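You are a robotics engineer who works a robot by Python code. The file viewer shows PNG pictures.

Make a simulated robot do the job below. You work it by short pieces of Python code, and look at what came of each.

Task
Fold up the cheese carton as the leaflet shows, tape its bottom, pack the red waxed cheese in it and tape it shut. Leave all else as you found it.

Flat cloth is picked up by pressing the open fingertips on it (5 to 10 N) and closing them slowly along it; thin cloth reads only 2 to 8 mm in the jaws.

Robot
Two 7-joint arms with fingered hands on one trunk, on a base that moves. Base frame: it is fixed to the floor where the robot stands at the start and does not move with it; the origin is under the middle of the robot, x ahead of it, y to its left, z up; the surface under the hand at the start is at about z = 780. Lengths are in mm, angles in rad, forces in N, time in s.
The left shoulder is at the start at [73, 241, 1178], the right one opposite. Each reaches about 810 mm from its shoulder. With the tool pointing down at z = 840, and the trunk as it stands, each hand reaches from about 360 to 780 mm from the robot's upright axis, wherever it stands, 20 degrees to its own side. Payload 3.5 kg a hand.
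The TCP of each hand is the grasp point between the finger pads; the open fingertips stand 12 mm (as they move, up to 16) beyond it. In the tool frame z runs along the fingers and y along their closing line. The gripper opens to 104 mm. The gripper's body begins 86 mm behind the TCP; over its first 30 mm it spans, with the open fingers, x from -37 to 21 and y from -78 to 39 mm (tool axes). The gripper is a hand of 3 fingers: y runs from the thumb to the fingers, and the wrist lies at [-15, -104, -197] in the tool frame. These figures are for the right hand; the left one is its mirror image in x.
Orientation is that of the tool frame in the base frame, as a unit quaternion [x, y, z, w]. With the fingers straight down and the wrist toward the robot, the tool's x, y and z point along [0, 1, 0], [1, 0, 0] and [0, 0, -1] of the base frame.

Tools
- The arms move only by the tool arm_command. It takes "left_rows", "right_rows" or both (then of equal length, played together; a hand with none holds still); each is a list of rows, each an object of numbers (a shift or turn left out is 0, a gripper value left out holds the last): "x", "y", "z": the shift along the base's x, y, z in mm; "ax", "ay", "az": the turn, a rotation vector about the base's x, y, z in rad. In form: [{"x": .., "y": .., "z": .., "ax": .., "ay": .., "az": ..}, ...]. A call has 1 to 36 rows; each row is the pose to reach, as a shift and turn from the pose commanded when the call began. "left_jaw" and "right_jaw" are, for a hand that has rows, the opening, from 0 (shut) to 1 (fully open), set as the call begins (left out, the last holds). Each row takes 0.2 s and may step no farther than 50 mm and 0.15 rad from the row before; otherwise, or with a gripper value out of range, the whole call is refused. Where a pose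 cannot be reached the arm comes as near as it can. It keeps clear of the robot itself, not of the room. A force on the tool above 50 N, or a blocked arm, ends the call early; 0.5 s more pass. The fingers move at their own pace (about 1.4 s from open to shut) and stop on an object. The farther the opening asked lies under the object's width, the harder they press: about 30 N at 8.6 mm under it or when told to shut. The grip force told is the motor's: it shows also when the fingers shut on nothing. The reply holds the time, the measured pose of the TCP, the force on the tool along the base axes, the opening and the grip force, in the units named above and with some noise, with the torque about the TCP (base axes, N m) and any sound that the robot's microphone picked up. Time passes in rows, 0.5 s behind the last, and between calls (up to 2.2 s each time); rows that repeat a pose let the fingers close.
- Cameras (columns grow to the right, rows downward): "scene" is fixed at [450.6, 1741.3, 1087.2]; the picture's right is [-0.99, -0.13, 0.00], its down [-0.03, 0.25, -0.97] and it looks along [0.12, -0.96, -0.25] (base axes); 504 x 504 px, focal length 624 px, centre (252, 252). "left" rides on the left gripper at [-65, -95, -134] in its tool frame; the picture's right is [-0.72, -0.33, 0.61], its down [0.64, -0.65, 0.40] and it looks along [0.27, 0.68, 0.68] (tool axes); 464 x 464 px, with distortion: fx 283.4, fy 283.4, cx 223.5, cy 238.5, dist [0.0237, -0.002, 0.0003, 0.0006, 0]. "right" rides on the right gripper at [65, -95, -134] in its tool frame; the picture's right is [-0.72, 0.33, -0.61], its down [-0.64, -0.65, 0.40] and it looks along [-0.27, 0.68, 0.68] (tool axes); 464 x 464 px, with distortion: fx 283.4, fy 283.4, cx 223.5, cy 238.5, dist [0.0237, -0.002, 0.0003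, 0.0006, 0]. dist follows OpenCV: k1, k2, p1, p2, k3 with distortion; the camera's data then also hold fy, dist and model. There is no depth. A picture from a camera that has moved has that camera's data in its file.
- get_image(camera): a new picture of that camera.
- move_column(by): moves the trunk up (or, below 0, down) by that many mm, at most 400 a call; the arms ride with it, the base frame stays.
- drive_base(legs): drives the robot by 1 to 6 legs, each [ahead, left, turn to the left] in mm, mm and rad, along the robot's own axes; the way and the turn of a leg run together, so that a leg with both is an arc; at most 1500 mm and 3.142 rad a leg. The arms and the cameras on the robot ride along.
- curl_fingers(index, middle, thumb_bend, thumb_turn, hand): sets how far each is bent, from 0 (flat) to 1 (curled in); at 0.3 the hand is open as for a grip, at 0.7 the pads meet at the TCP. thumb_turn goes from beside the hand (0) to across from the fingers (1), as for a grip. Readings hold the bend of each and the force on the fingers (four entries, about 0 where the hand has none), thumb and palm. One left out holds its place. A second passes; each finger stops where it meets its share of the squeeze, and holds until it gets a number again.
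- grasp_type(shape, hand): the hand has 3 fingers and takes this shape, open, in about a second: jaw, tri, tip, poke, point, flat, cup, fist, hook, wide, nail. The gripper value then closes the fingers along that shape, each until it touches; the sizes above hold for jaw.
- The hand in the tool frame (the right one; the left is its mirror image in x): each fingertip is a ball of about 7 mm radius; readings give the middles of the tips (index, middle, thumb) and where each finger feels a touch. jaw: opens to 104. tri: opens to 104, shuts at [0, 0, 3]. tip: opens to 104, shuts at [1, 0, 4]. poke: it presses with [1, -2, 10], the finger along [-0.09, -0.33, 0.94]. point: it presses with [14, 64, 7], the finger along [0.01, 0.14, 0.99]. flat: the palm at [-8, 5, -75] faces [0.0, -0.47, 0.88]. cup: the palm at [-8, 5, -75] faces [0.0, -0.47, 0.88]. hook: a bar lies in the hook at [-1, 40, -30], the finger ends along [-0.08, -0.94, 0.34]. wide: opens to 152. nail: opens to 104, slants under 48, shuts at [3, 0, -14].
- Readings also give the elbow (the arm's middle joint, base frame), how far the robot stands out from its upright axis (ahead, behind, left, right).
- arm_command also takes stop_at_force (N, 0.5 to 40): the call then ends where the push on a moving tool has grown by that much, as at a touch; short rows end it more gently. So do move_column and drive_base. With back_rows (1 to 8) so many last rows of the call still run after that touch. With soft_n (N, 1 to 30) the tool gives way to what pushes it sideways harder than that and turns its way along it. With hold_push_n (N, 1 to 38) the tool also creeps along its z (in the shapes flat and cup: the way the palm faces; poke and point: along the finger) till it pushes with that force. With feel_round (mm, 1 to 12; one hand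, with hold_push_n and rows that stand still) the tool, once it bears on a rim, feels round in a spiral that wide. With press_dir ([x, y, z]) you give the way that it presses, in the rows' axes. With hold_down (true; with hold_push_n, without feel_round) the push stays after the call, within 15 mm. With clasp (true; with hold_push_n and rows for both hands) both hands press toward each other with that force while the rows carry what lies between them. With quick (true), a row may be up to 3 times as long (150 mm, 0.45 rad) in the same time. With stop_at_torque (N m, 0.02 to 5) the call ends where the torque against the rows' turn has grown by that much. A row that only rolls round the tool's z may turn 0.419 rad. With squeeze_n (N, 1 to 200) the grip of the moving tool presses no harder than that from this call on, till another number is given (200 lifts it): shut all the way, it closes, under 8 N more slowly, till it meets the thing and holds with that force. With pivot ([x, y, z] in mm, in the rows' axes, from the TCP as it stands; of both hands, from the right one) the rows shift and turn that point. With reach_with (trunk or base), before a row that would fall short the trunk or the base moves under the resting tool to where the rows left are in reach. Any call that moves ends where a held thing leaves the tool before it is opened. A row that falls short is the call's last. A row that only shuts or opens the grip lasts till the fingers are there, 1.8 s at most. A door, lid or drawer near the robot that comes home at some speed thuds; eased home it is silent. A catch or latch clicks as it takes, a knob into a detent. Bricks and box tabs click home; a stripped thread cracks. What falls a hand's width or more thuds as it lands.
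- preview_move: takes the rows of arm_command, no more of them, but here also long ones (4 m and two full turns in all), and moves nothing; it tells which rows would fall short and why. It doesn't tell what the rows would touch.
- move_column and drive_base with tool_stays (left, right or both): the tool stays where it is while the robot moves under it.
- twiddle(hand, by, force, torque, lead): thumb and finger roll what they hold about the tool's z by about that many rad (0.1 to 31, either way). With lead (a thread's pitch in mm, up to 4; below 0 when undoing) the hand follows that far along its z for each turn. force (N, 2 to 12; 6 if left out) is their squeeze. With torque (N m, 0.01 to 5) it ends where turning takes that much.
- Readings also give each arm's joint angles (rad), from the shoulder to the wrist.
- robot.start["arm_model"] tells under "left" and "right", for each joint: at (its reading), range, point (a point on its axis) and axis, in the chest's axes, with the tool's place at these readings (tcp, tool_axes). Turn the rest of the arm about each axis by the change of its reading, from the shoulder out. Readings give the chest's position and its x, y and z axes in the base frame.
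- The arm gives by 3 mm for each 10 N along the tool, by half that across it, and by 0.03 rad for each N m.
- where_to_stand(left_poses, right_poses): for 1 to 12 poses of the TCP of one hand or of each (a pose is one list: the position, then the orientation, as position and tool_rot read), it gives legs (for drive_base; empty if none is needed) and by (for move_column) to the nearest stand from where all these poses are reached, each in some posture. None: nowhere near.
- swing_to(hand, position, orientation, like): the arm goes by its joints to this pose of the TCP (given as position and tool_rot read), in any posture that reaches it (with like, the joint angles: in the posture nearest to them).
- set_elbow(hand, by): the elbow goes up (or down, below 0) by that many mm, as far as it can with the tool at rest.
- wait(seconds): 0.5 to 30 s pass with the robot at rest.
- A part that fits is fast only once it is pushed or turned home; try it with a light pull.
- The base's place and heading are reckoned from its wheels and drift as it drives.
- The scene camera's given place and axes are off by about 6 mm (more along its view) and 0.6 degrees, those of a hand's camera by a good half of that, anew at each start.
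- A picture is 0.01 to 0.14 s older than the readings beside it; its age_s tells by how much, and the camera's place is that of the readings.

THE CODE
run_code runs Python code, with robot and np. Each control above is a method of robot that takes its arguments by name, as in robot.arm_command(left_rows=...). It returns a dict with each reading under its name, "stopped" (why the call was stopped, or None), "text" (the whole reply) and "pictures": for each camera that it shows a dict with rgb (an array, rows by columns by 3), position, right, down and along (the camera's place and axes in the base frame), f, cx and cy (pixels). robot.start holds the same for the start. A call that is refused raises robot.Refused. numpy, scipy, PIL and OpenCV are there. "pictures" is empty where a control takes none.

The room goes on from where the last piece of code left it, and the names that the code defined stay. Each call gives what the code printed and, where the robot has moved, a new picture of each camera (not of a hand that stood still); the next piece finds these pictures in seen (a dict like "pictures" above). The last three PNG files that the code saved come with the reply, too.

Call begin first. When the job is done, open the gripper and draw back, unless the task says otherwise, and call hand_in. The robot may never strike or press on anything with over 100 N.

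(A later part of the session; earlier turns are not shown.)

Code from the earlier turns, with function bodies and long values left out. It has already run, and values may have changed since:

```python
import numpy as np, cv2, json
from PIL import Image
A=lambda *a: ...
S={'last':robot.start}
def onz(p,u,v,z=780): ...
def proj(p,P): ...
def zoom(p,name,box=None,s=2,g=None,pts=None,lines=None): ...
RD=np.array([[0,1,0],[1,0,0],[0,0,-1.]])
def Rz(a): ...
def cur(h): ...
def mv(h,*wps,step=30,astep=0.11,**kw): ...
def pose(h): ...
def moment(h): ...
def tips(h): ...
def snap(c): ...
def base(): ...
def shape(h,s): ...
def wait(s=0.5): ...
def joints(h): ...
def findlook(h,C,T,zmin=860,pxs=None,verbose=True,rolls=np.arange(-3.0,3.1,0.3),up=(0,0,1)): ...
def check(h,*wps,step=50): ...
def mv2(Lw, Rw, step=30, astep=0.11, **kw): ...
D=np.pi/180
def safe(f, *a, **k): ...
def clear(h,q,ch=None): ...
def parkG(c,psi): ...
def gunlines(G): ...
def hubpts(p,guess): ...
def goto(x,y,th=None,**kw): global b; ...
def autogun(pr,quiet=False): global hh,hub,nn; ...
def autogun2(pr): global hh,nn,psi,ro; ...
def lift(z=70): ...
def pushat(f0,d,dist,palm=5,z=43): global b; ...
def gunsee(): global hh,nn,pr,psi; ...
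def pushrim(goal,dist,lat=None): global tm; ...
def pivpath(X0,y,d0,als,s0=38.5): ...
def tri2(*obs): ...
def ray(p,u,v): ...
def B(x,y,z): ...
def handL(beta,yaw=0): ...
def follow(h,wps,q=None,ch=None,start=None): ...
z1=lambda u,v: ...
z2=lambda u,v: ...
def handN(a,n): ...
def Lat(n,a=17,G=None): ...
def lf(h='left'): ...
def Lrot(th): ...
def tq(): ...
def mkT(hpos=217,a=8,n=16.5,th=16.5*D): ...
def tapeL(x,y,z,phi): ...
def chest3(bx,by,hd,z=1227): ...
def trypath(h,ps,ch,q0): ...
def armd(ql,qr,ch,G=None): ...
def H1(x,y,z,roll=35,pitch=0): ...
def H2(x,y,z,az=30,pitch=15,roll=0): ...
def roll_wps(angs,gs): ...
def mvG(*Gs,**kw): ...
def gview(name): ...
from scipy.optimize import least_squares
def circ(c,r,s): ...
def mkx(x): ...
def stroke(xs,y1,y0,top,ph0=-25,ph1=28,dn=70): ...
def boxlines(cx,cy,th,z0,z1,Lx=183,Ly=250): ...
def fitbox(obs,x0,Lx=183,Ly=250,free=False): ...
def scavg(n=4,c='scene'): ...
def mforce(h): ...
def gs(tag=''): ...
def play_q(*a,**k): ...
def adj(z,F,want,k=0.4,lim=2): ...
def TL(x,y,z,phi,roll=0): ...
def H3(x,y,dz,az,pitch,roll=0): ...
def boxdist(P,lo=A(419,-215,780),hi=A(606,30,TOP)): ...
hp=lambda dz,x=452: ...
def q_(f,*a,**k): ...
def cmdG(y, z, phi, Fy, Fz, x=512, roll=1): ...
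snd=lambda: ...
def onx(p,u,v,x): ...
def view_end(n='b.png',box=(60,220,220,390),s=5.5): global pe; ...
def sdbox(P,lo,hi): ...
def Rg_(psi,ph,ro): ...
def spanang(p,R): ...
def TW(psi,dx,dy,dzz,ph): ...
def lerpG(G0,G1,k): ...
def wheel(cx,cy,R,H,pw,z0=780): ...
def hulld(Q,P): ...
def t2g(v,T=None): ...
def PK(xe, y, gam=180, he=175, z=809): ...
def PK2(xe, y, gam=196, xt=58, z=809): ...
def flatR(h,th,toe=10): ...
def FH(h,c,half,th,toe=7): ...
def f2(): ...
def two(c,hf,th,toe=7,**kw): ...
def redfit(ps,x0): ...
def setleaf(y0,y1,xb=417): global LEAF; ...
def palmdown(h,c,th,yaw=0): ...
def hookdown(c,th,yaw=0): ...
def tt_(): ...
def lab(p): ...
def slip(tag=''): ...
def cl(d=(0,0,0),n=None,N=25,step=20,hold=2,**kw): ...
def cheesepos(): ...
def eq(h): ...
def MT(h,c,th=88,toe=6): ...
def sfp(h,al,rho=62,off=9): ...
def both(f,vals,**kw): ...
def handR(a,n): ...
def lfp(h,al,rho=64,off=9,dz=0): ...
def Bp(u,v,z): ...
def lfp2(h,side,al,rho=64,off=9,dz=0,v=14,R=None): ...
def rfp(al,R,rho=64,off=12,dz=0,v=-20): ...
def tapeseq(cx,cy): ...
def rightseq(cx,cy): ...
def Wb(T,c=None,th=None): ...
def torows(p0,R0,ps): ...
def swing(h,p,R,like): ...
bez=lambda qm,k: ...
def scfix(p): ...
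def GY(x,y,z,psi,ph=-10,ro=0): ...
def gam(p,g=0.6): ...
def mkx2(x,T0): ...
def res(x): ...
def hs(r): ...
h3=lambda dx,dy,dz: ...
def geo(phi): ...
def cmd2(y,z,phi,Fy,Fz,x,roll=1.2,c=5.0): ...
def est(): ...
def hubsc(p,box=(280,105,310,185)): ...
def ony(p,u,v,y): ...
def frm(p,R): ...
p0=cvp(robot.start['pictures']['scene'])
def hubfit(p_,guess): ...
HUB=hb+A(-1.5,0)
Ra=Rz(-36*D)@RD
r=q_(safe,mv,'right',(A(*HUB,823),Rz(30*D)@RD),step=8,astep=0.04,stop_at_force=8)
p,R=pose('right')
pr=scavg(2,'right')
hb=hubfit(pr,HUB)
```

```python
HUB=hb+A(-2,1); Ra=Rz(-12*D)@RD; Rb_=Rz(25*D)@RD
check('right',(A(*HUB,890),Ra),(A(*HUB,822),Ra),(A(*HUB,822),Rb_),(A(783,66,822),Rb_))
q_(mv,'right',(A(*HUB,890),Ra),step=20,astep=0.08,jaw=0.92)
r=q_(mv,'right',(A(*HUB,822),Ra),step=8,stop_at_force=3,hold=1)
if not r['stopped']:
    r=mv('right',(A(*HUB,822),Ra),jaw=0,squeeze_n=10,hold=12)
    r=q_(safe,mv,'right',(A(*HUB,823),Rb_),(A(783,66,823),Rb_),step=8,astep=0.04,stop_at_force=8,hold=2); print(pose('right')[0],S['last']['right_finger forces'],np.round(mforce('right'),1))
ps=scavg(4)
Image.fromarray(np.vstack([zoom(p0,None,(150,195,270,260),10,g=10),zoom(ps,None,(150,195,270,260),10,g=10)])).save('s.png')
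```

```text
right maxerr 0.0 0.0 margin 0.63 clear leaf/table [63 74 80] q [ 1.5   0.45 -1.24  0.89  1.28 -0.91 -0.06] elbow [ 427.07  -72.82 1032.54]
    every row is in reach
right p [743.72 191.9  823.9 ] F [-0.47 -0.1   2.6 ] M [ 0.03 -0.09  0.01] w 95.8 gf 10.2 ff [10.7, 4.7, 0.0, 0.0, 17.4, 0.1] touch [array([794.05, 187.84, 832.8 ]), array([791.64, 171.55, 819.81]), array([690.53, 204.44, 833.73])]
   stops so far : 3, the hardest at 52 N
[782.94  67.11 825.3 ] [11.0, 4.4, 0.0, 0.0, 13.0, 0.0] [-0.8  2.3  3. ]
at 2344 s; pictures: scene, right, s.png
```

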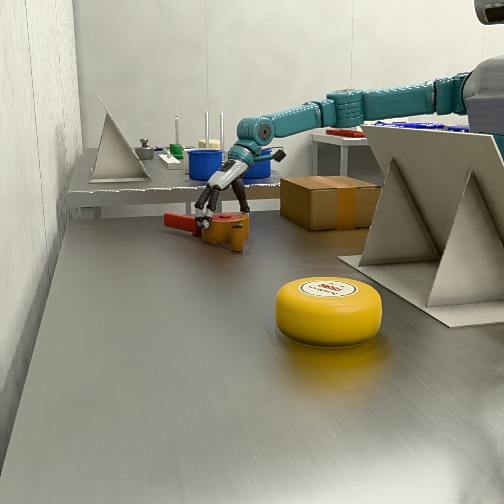

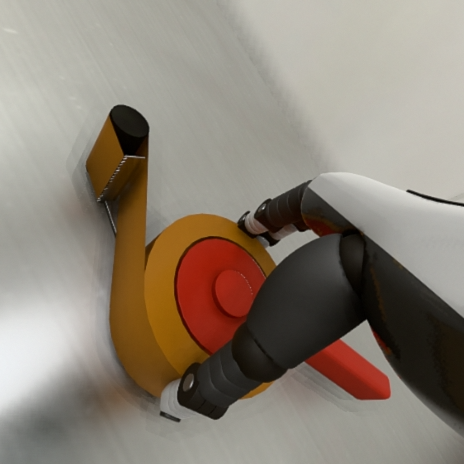

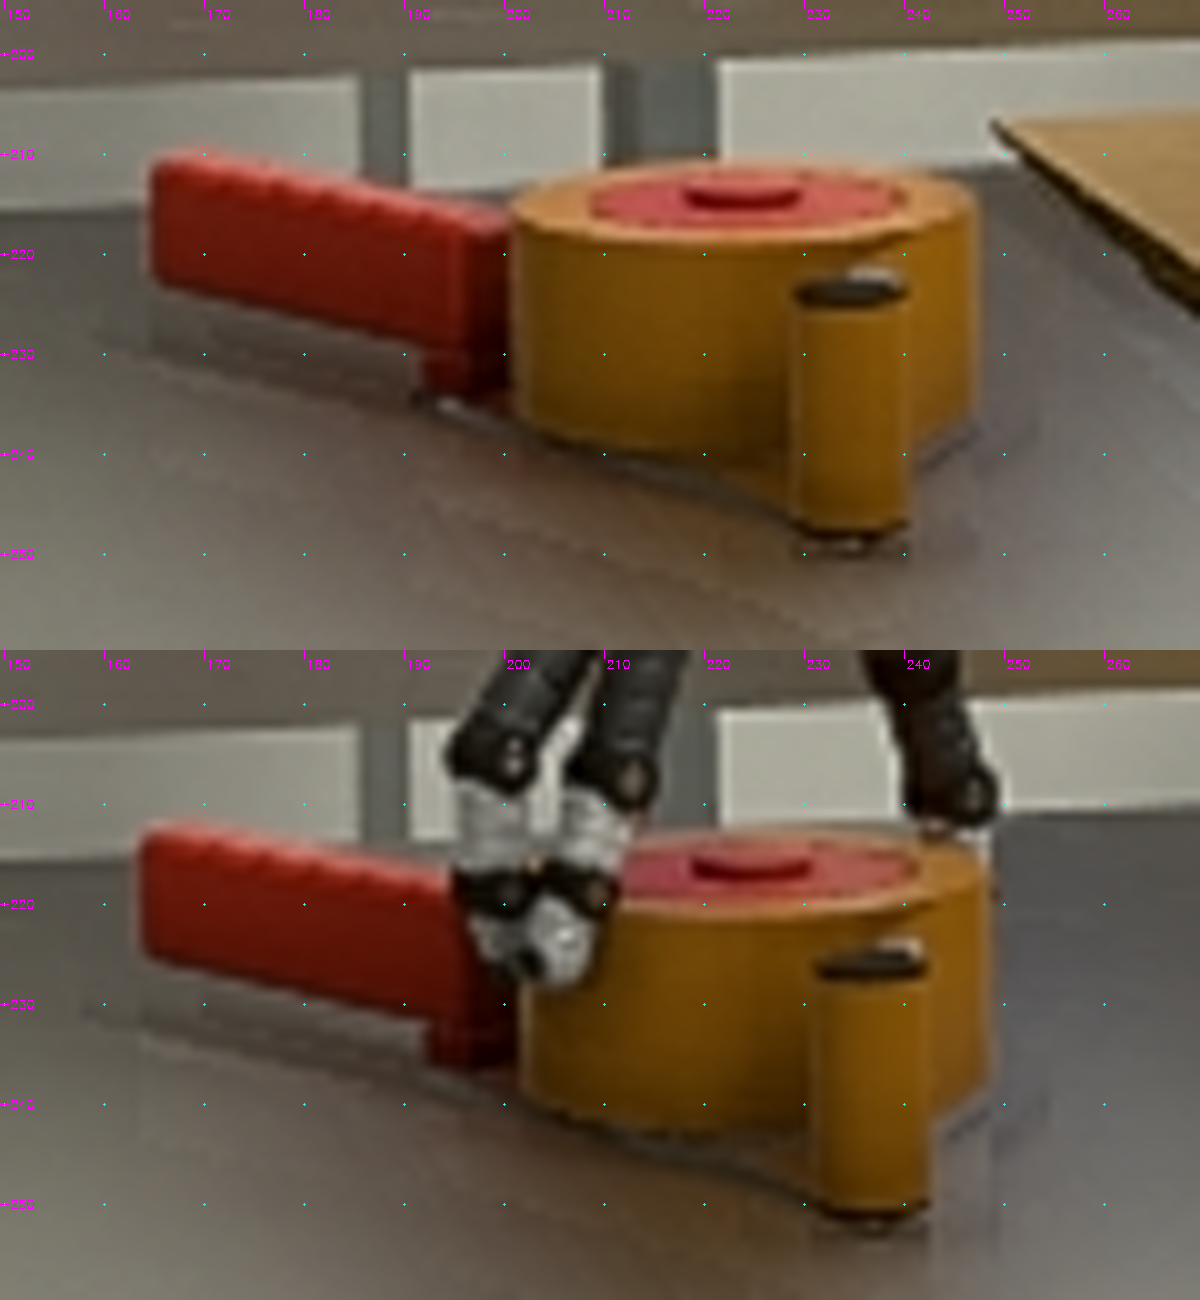

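```python
f0=scfix(p0); ds=[]
for a,b_,z_ in(((223.7,214.3),(224.7,216.2),838),((234.6,223.7),(236.8,226),834),((234.6,248),(236.8,251),784),((165,222.5),(164,225),793),((195,233.8),(195.5,235.8),784)):
    d=onz(f0,*a,z_)-onz(f0,*b_,z_); ds.append(d); print(onz(f0,*a,z_),d)
d=np.mean(ds,0); print(d)
p,R=cur('right')
r=q_(safe,mv,'right',(p+A(d[0],d[1],0),Rz(-1.2*D)@R),step=6,stop_at_force=8,hold=2); print(pose('right')[0])
ps=scavg(4)
Image.fromarray(np.vstack([zoom(p0,None,(150,195,270,260),10,g=10),zoom(ps,None,(150,195,270,260),10,g=10)])).save('s.png')
```

```text
[774.07  84.54 838.  ] [ -2.69 -24.24   0.  ]
[769.96 179.94 834.  ] [ -1.03 -25.81   0.  ]
[773.24 193.16 784.  ] [ -1.51 -27.94   0.  ]
[889.68 -84.6  793.  ] [ -6.04 -32.01   0.  ]
[831.95  27.12 784.  ] [ -2.43 -22.65   0.  ]
[ -2.74 -26.53   0.  ]
[779.94  40.15 825.3 ]
at 2346 s; pictures: scene, right, s.png
```

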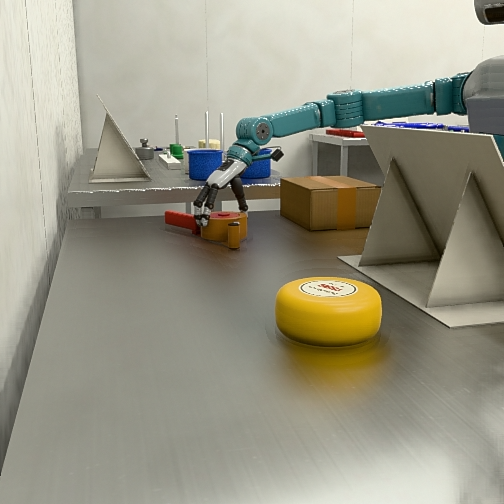

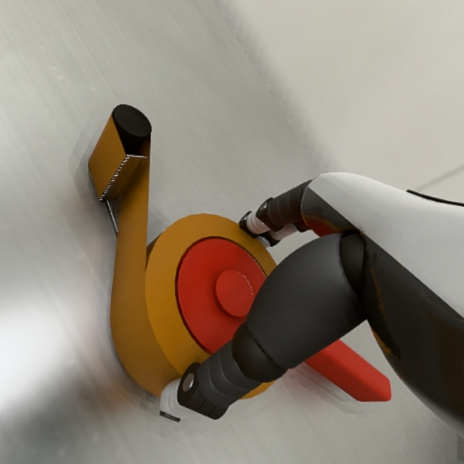

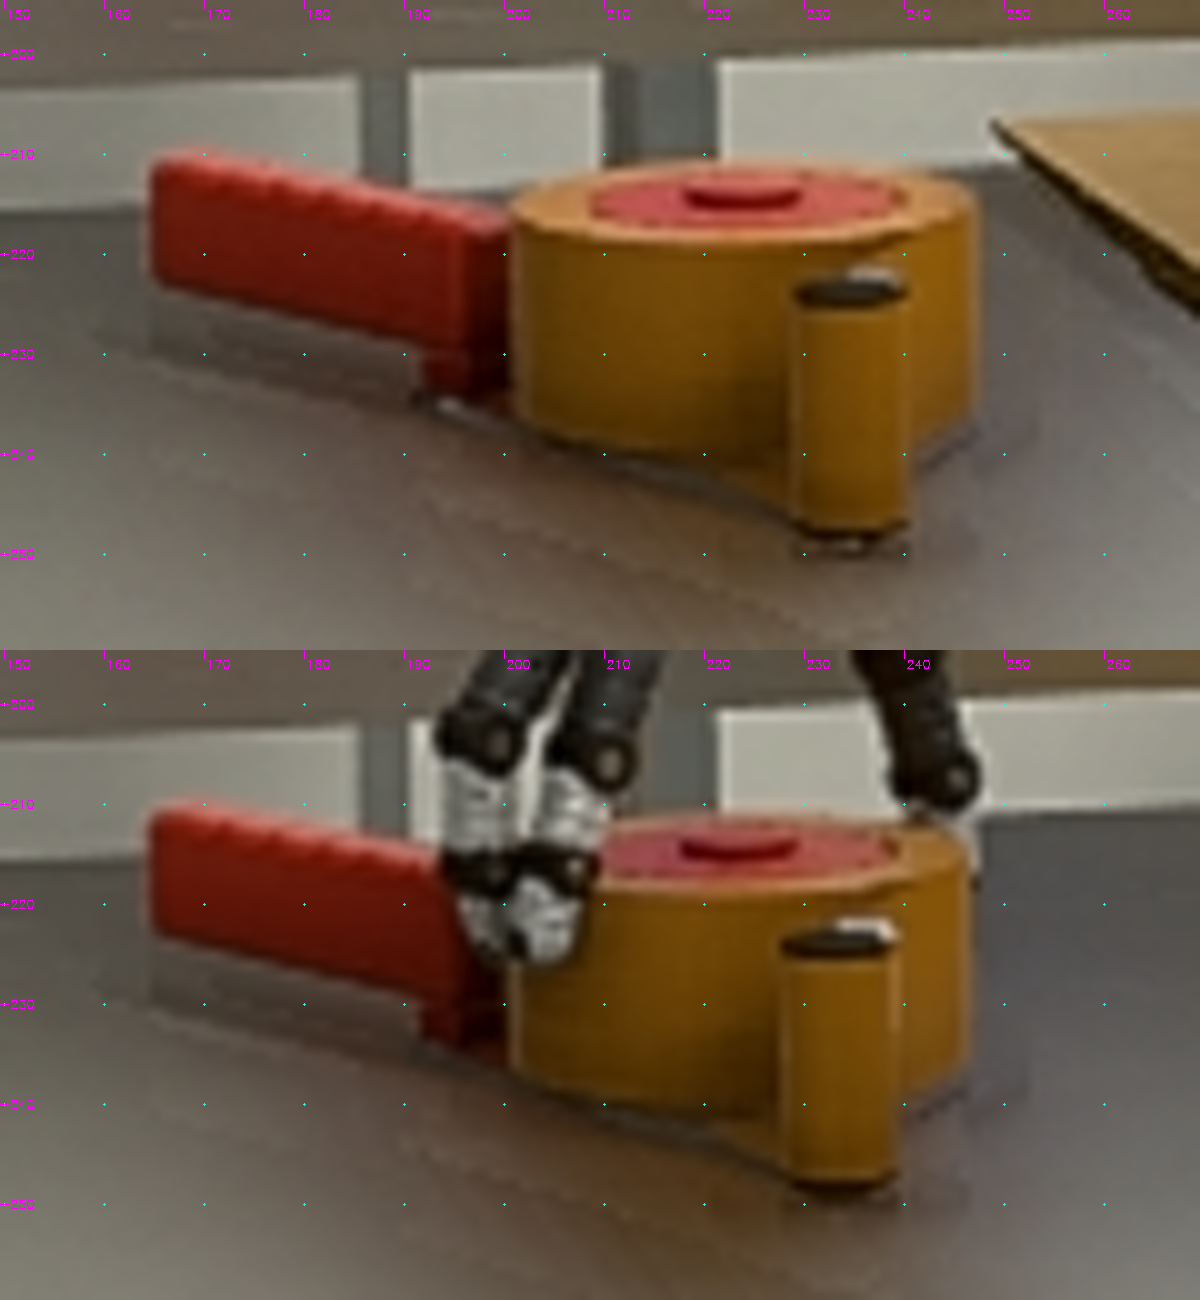

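```python
p,R=pose('right')
q_(safe,mv,'right',(p,R),jaw=0.95,hold=8); print(S['last']['right_finger forces'])
q_(mv,'right',(p+A(0,0,50),R),step=10,stop_at_force=4)
q_(mv,'right',(p+A(-40,0,170),R),step=20)
L_=findlook('right',A(470,230,1080),A(473,-20,850),zmin=940,pxs=[(130,150),(150,130),(110,200),(120,280)],verbose=True)
if L_ is not None: check('right',L_)
ps=scavg(4)
Image.fromarray(np.hstack([zoom(p0,None,(60,90,504,380),1.7),zoom(ps,None,(60,90,504,380),1.7)])).save('s.png')
```

```text
[0.1, 0.0, 0.0, 0.0, 0.1, 0.1]
2.32 [517.86  85.42 990.49] [-0.42 -0.75 -0.52] (120, 280) -2.7 [ 2.25  0.3  -1.94  1.72  1.66 -1.89  0.75]
2.52 [506.32  77.03 999.45] [-0.44 -0.66 -0.61] (120, 280) -2.4 [ 2.3   0.35 -1.94  1.83  1.64 -1.93  1.07]
2.69 [ 522.52   72.39 1019.94] [-0.39 -0.9  -0.21] (110, 200) -3.0 [ 2.36  0.11 -2.17  1.59  1.77 -1.92  0.42]
right maxerr 0.0 0.0 margin 0.17 clear leaf/table [ 72 204 124] q [ 2.3   0.28 -2.01  1.72  1.7  -1.83  0.74] elbow [ 417.8   -23.22 1241.05]
    every row is in reach
at 2352 s; pictures: scene, right, s.png
```

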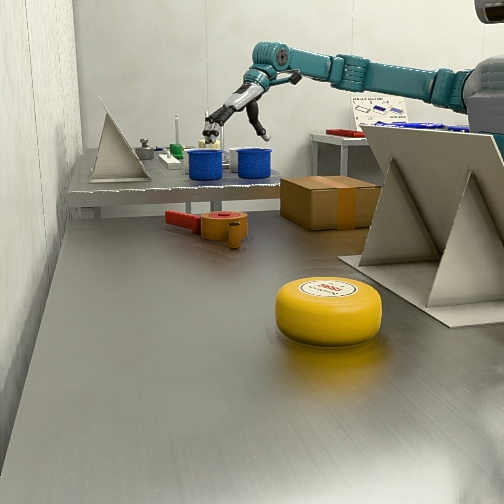

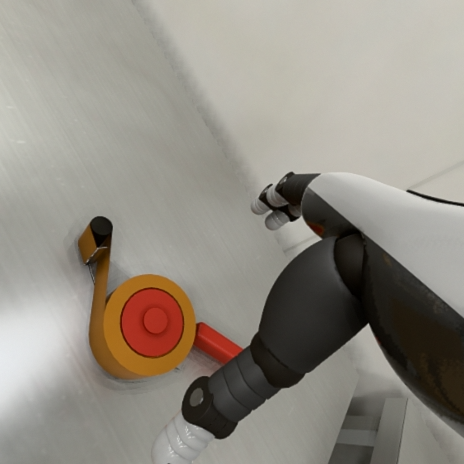

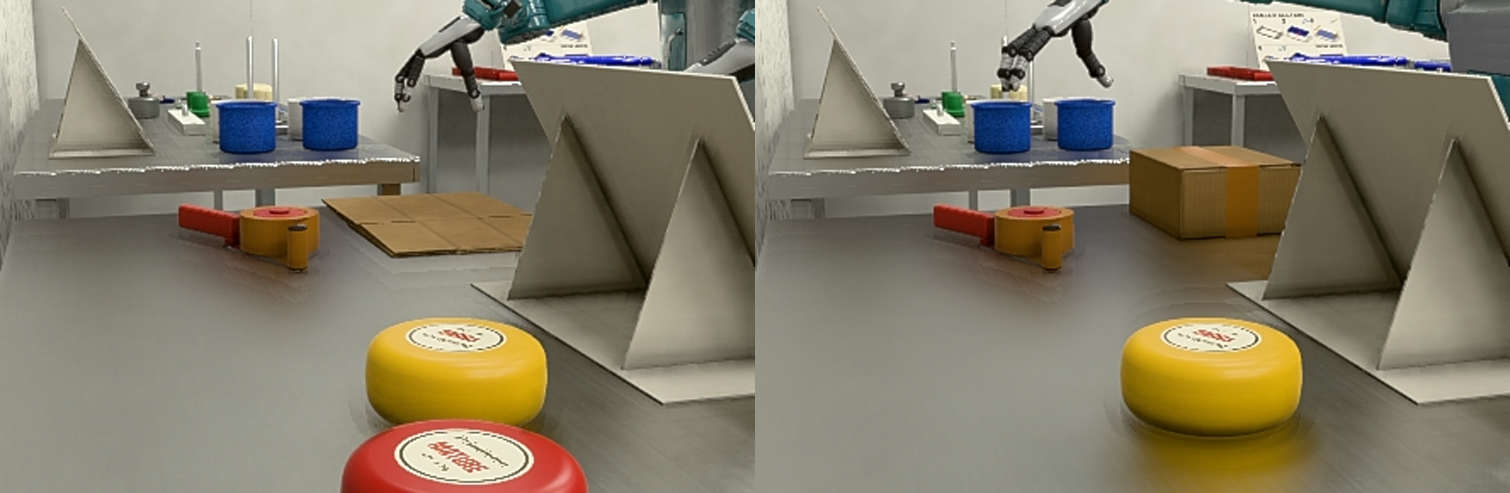

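```python
q_(mv,'right',(A(640,60,1060),Rz(25*D)@RD),step=20)
q_(goto,-150,270,None); q_(goto,-150,-40,None); print(base(),pose('left')[0],pose('right')[0])
q_(mv,'right',(A(330,-300,1060),Rz(25*D)@RD),step=25)
L_=findlook('left',A(330,220,1020),A(473,40,840),zmin=900,pxs=[(300,130),(330,180),(340,240),(260,100)],verbose=True)
check('left',L_)
```

```text
[-151.89  -38.53   -0.  ] [ 151.93  332.73 1030.2 ] [ 429.84 -253.26 1059.2 ]
3.29 [473.36 177.33 926.01] [ 0.3  -0.04 -0.95] (330, 180) 0.9 [ 1.09  0.74 -0.58  1.69  1.21 -1.17 -0.43]
3.42 [470.4  146.44 942.02] [ 0.33 -0.22 -0.92] (340, 240) 0.9 [ 1.04  0.69 -0.5   1.66  1.37 -1.12 -0.59]
3.62 [479.41 190.93 930.34] [ 0.4  0.2 -0.9] (300, 130) 1.2 [ 1.17  0.73 -0.67  1.73  1.05 -1.27 -0.55]
left maxerr 0.0 0.0 margin 0.24 clear leaf/table [ 59 174 124] q [ 1.24  0.87 -0.85  1.69  1.33 -1.01 -0.38] elbow [ 137.64  417.21 1018.12]
    every row is in reach
at 2360 s; pictures: scene, right, left
```

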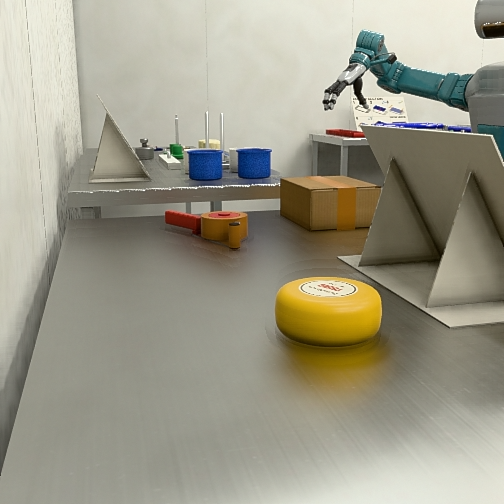

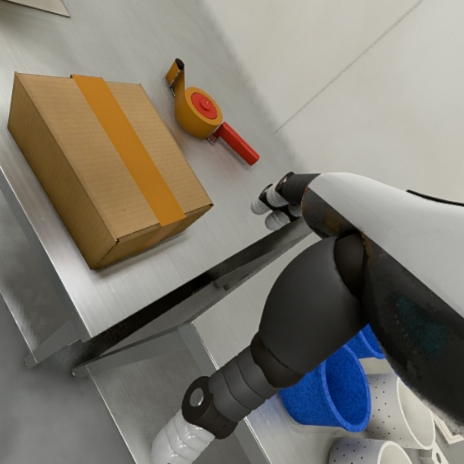

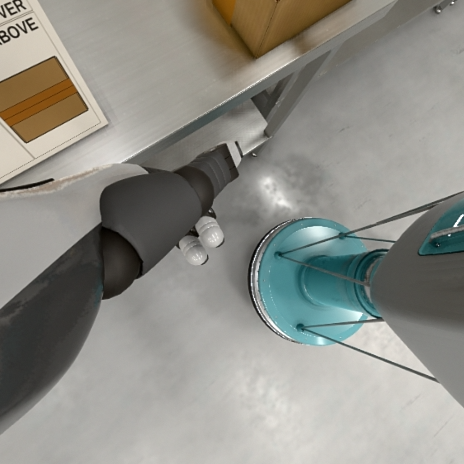

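```python
Lq=(L_[0]+A(-30,-15,15),L_[1]); check('left',(A(280,230,1000),Rz(0)@cur('left')[1]),Lq)
q_(mv,'left',(A(280,230,1000),cur('left')[1]),Lq,step=20,astep=0.08,hold=2)
pl=scavg(3,'left'); c_=proj(pl,A(473,40,835))[0].astype(int); print(c_)
zoom(gam(pl,0.75),'l.png',(max(0,c_[0]-120),max(0,c_[1]-140),min(464,c_[0]+110),min(464,c_[1]+110)),4)
```

```text
left maxerr 0.0 0.0 margin 0.14 clear leaf/table [ 92 189 124] q [ 1.44  0.99 -1.13  1.84  1.36 -0.89 -0.19] elbow [ 126.56  439.53 1059.86]
    every row is in reach
[317 212]
at 2367 s; pictures: scene, left, l.png
```

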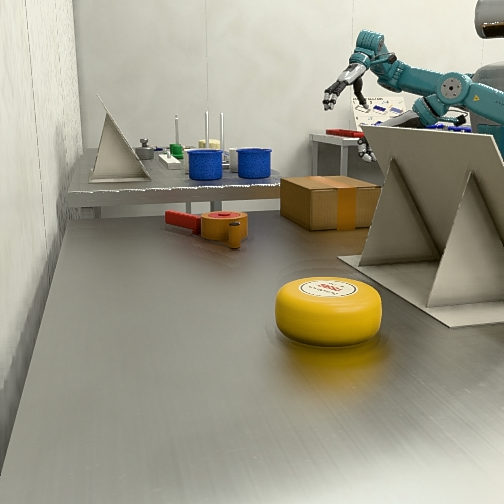

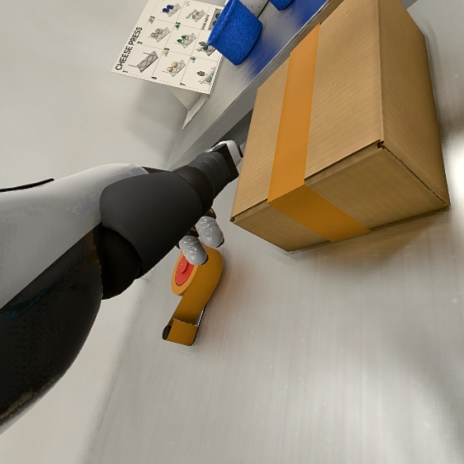

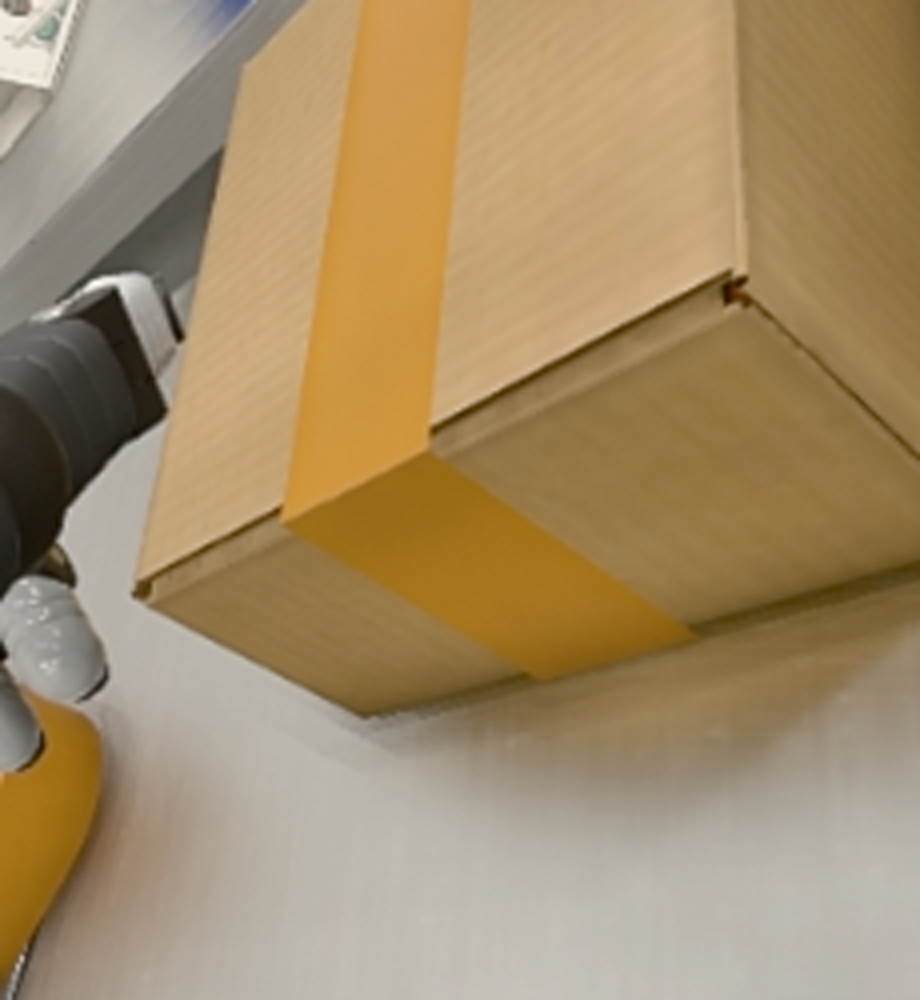

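```python
q_(mv,'left',(A(330,170,1020),Lq[1]),step=20)
q_(goto,-290,-40,None)
q_(shape,'left','jaw'); q_(shape,'right','jaw')
q_(mv2,[cur('left')],[cur('right')],jaw=1.0,hold=6)
q_(wait,15)
print(pose('left')[0],pose('right')[0],S['last']['left_gripper_width'],S['last']['right_gripper_width'],[l for l in S['last']['text'].split('\n') if 'stops so far' in l or 'heard' in l])
ps=scavg(4); pr=snap('right'); pl=snap('left')
zoom(ps,'s.png',(140,140,400,270),5)
```

```text
[ 189.81  167.35 1020.4 ] [ 193.93 -301.62 1059.8 ] 96.2 104.2 ['stops so far: 3, the hardest at 52 N']
at 2391 s; pictures: scene, right, left, s.png
```

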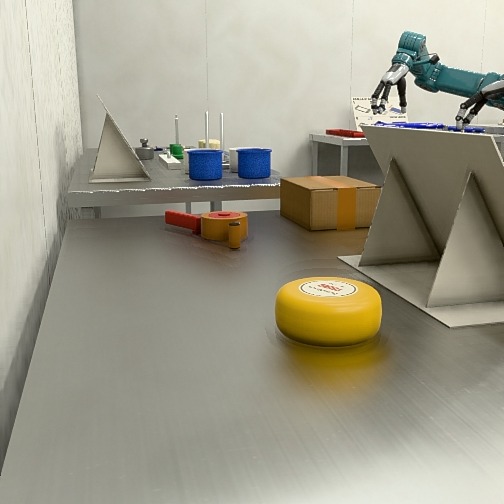

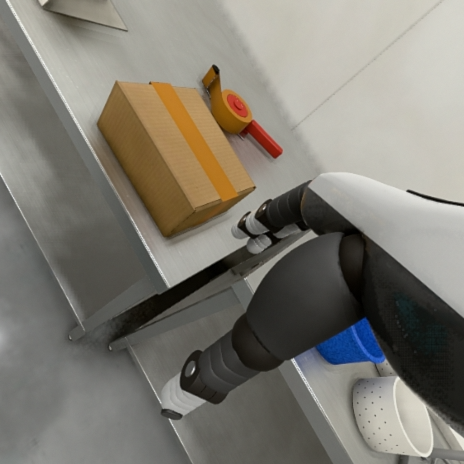

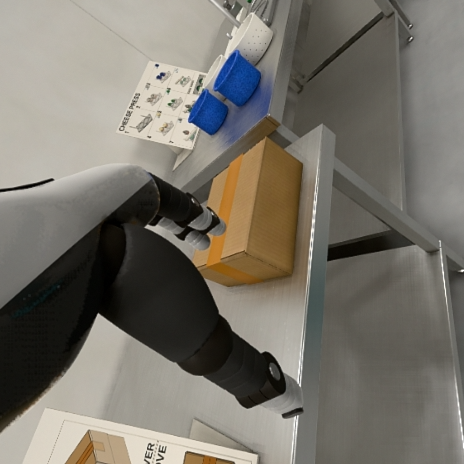

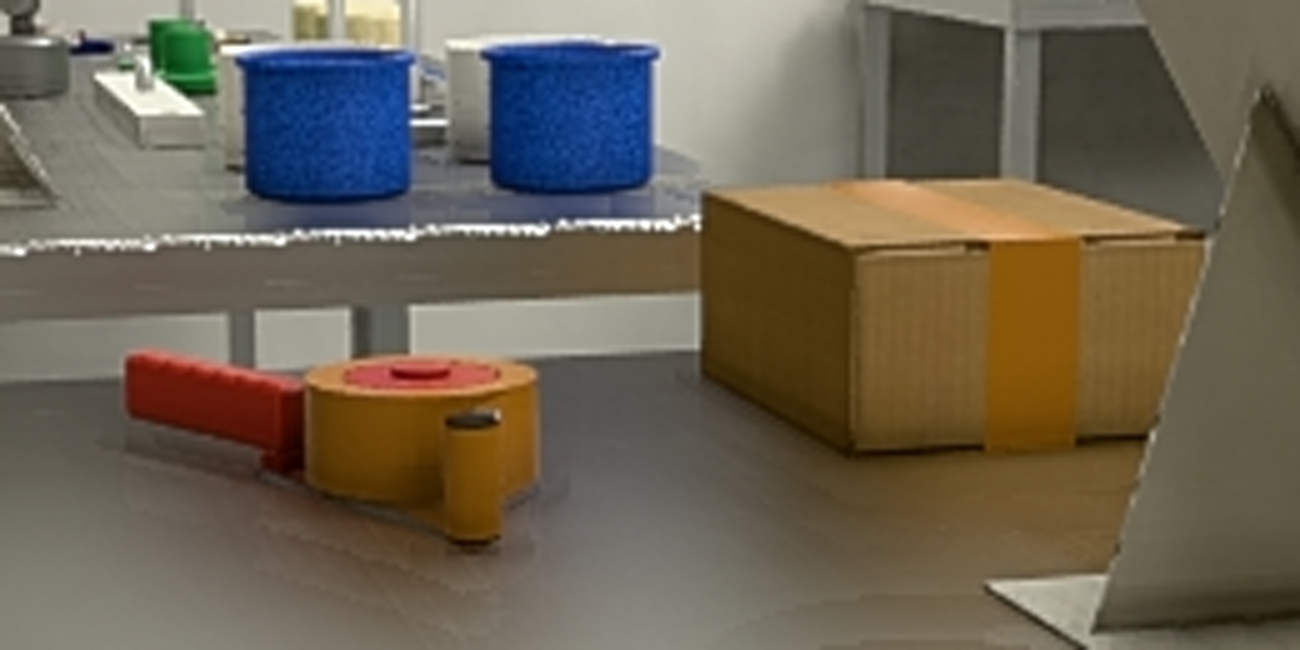

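Request:
hand_in()

```text
Handed in.
```

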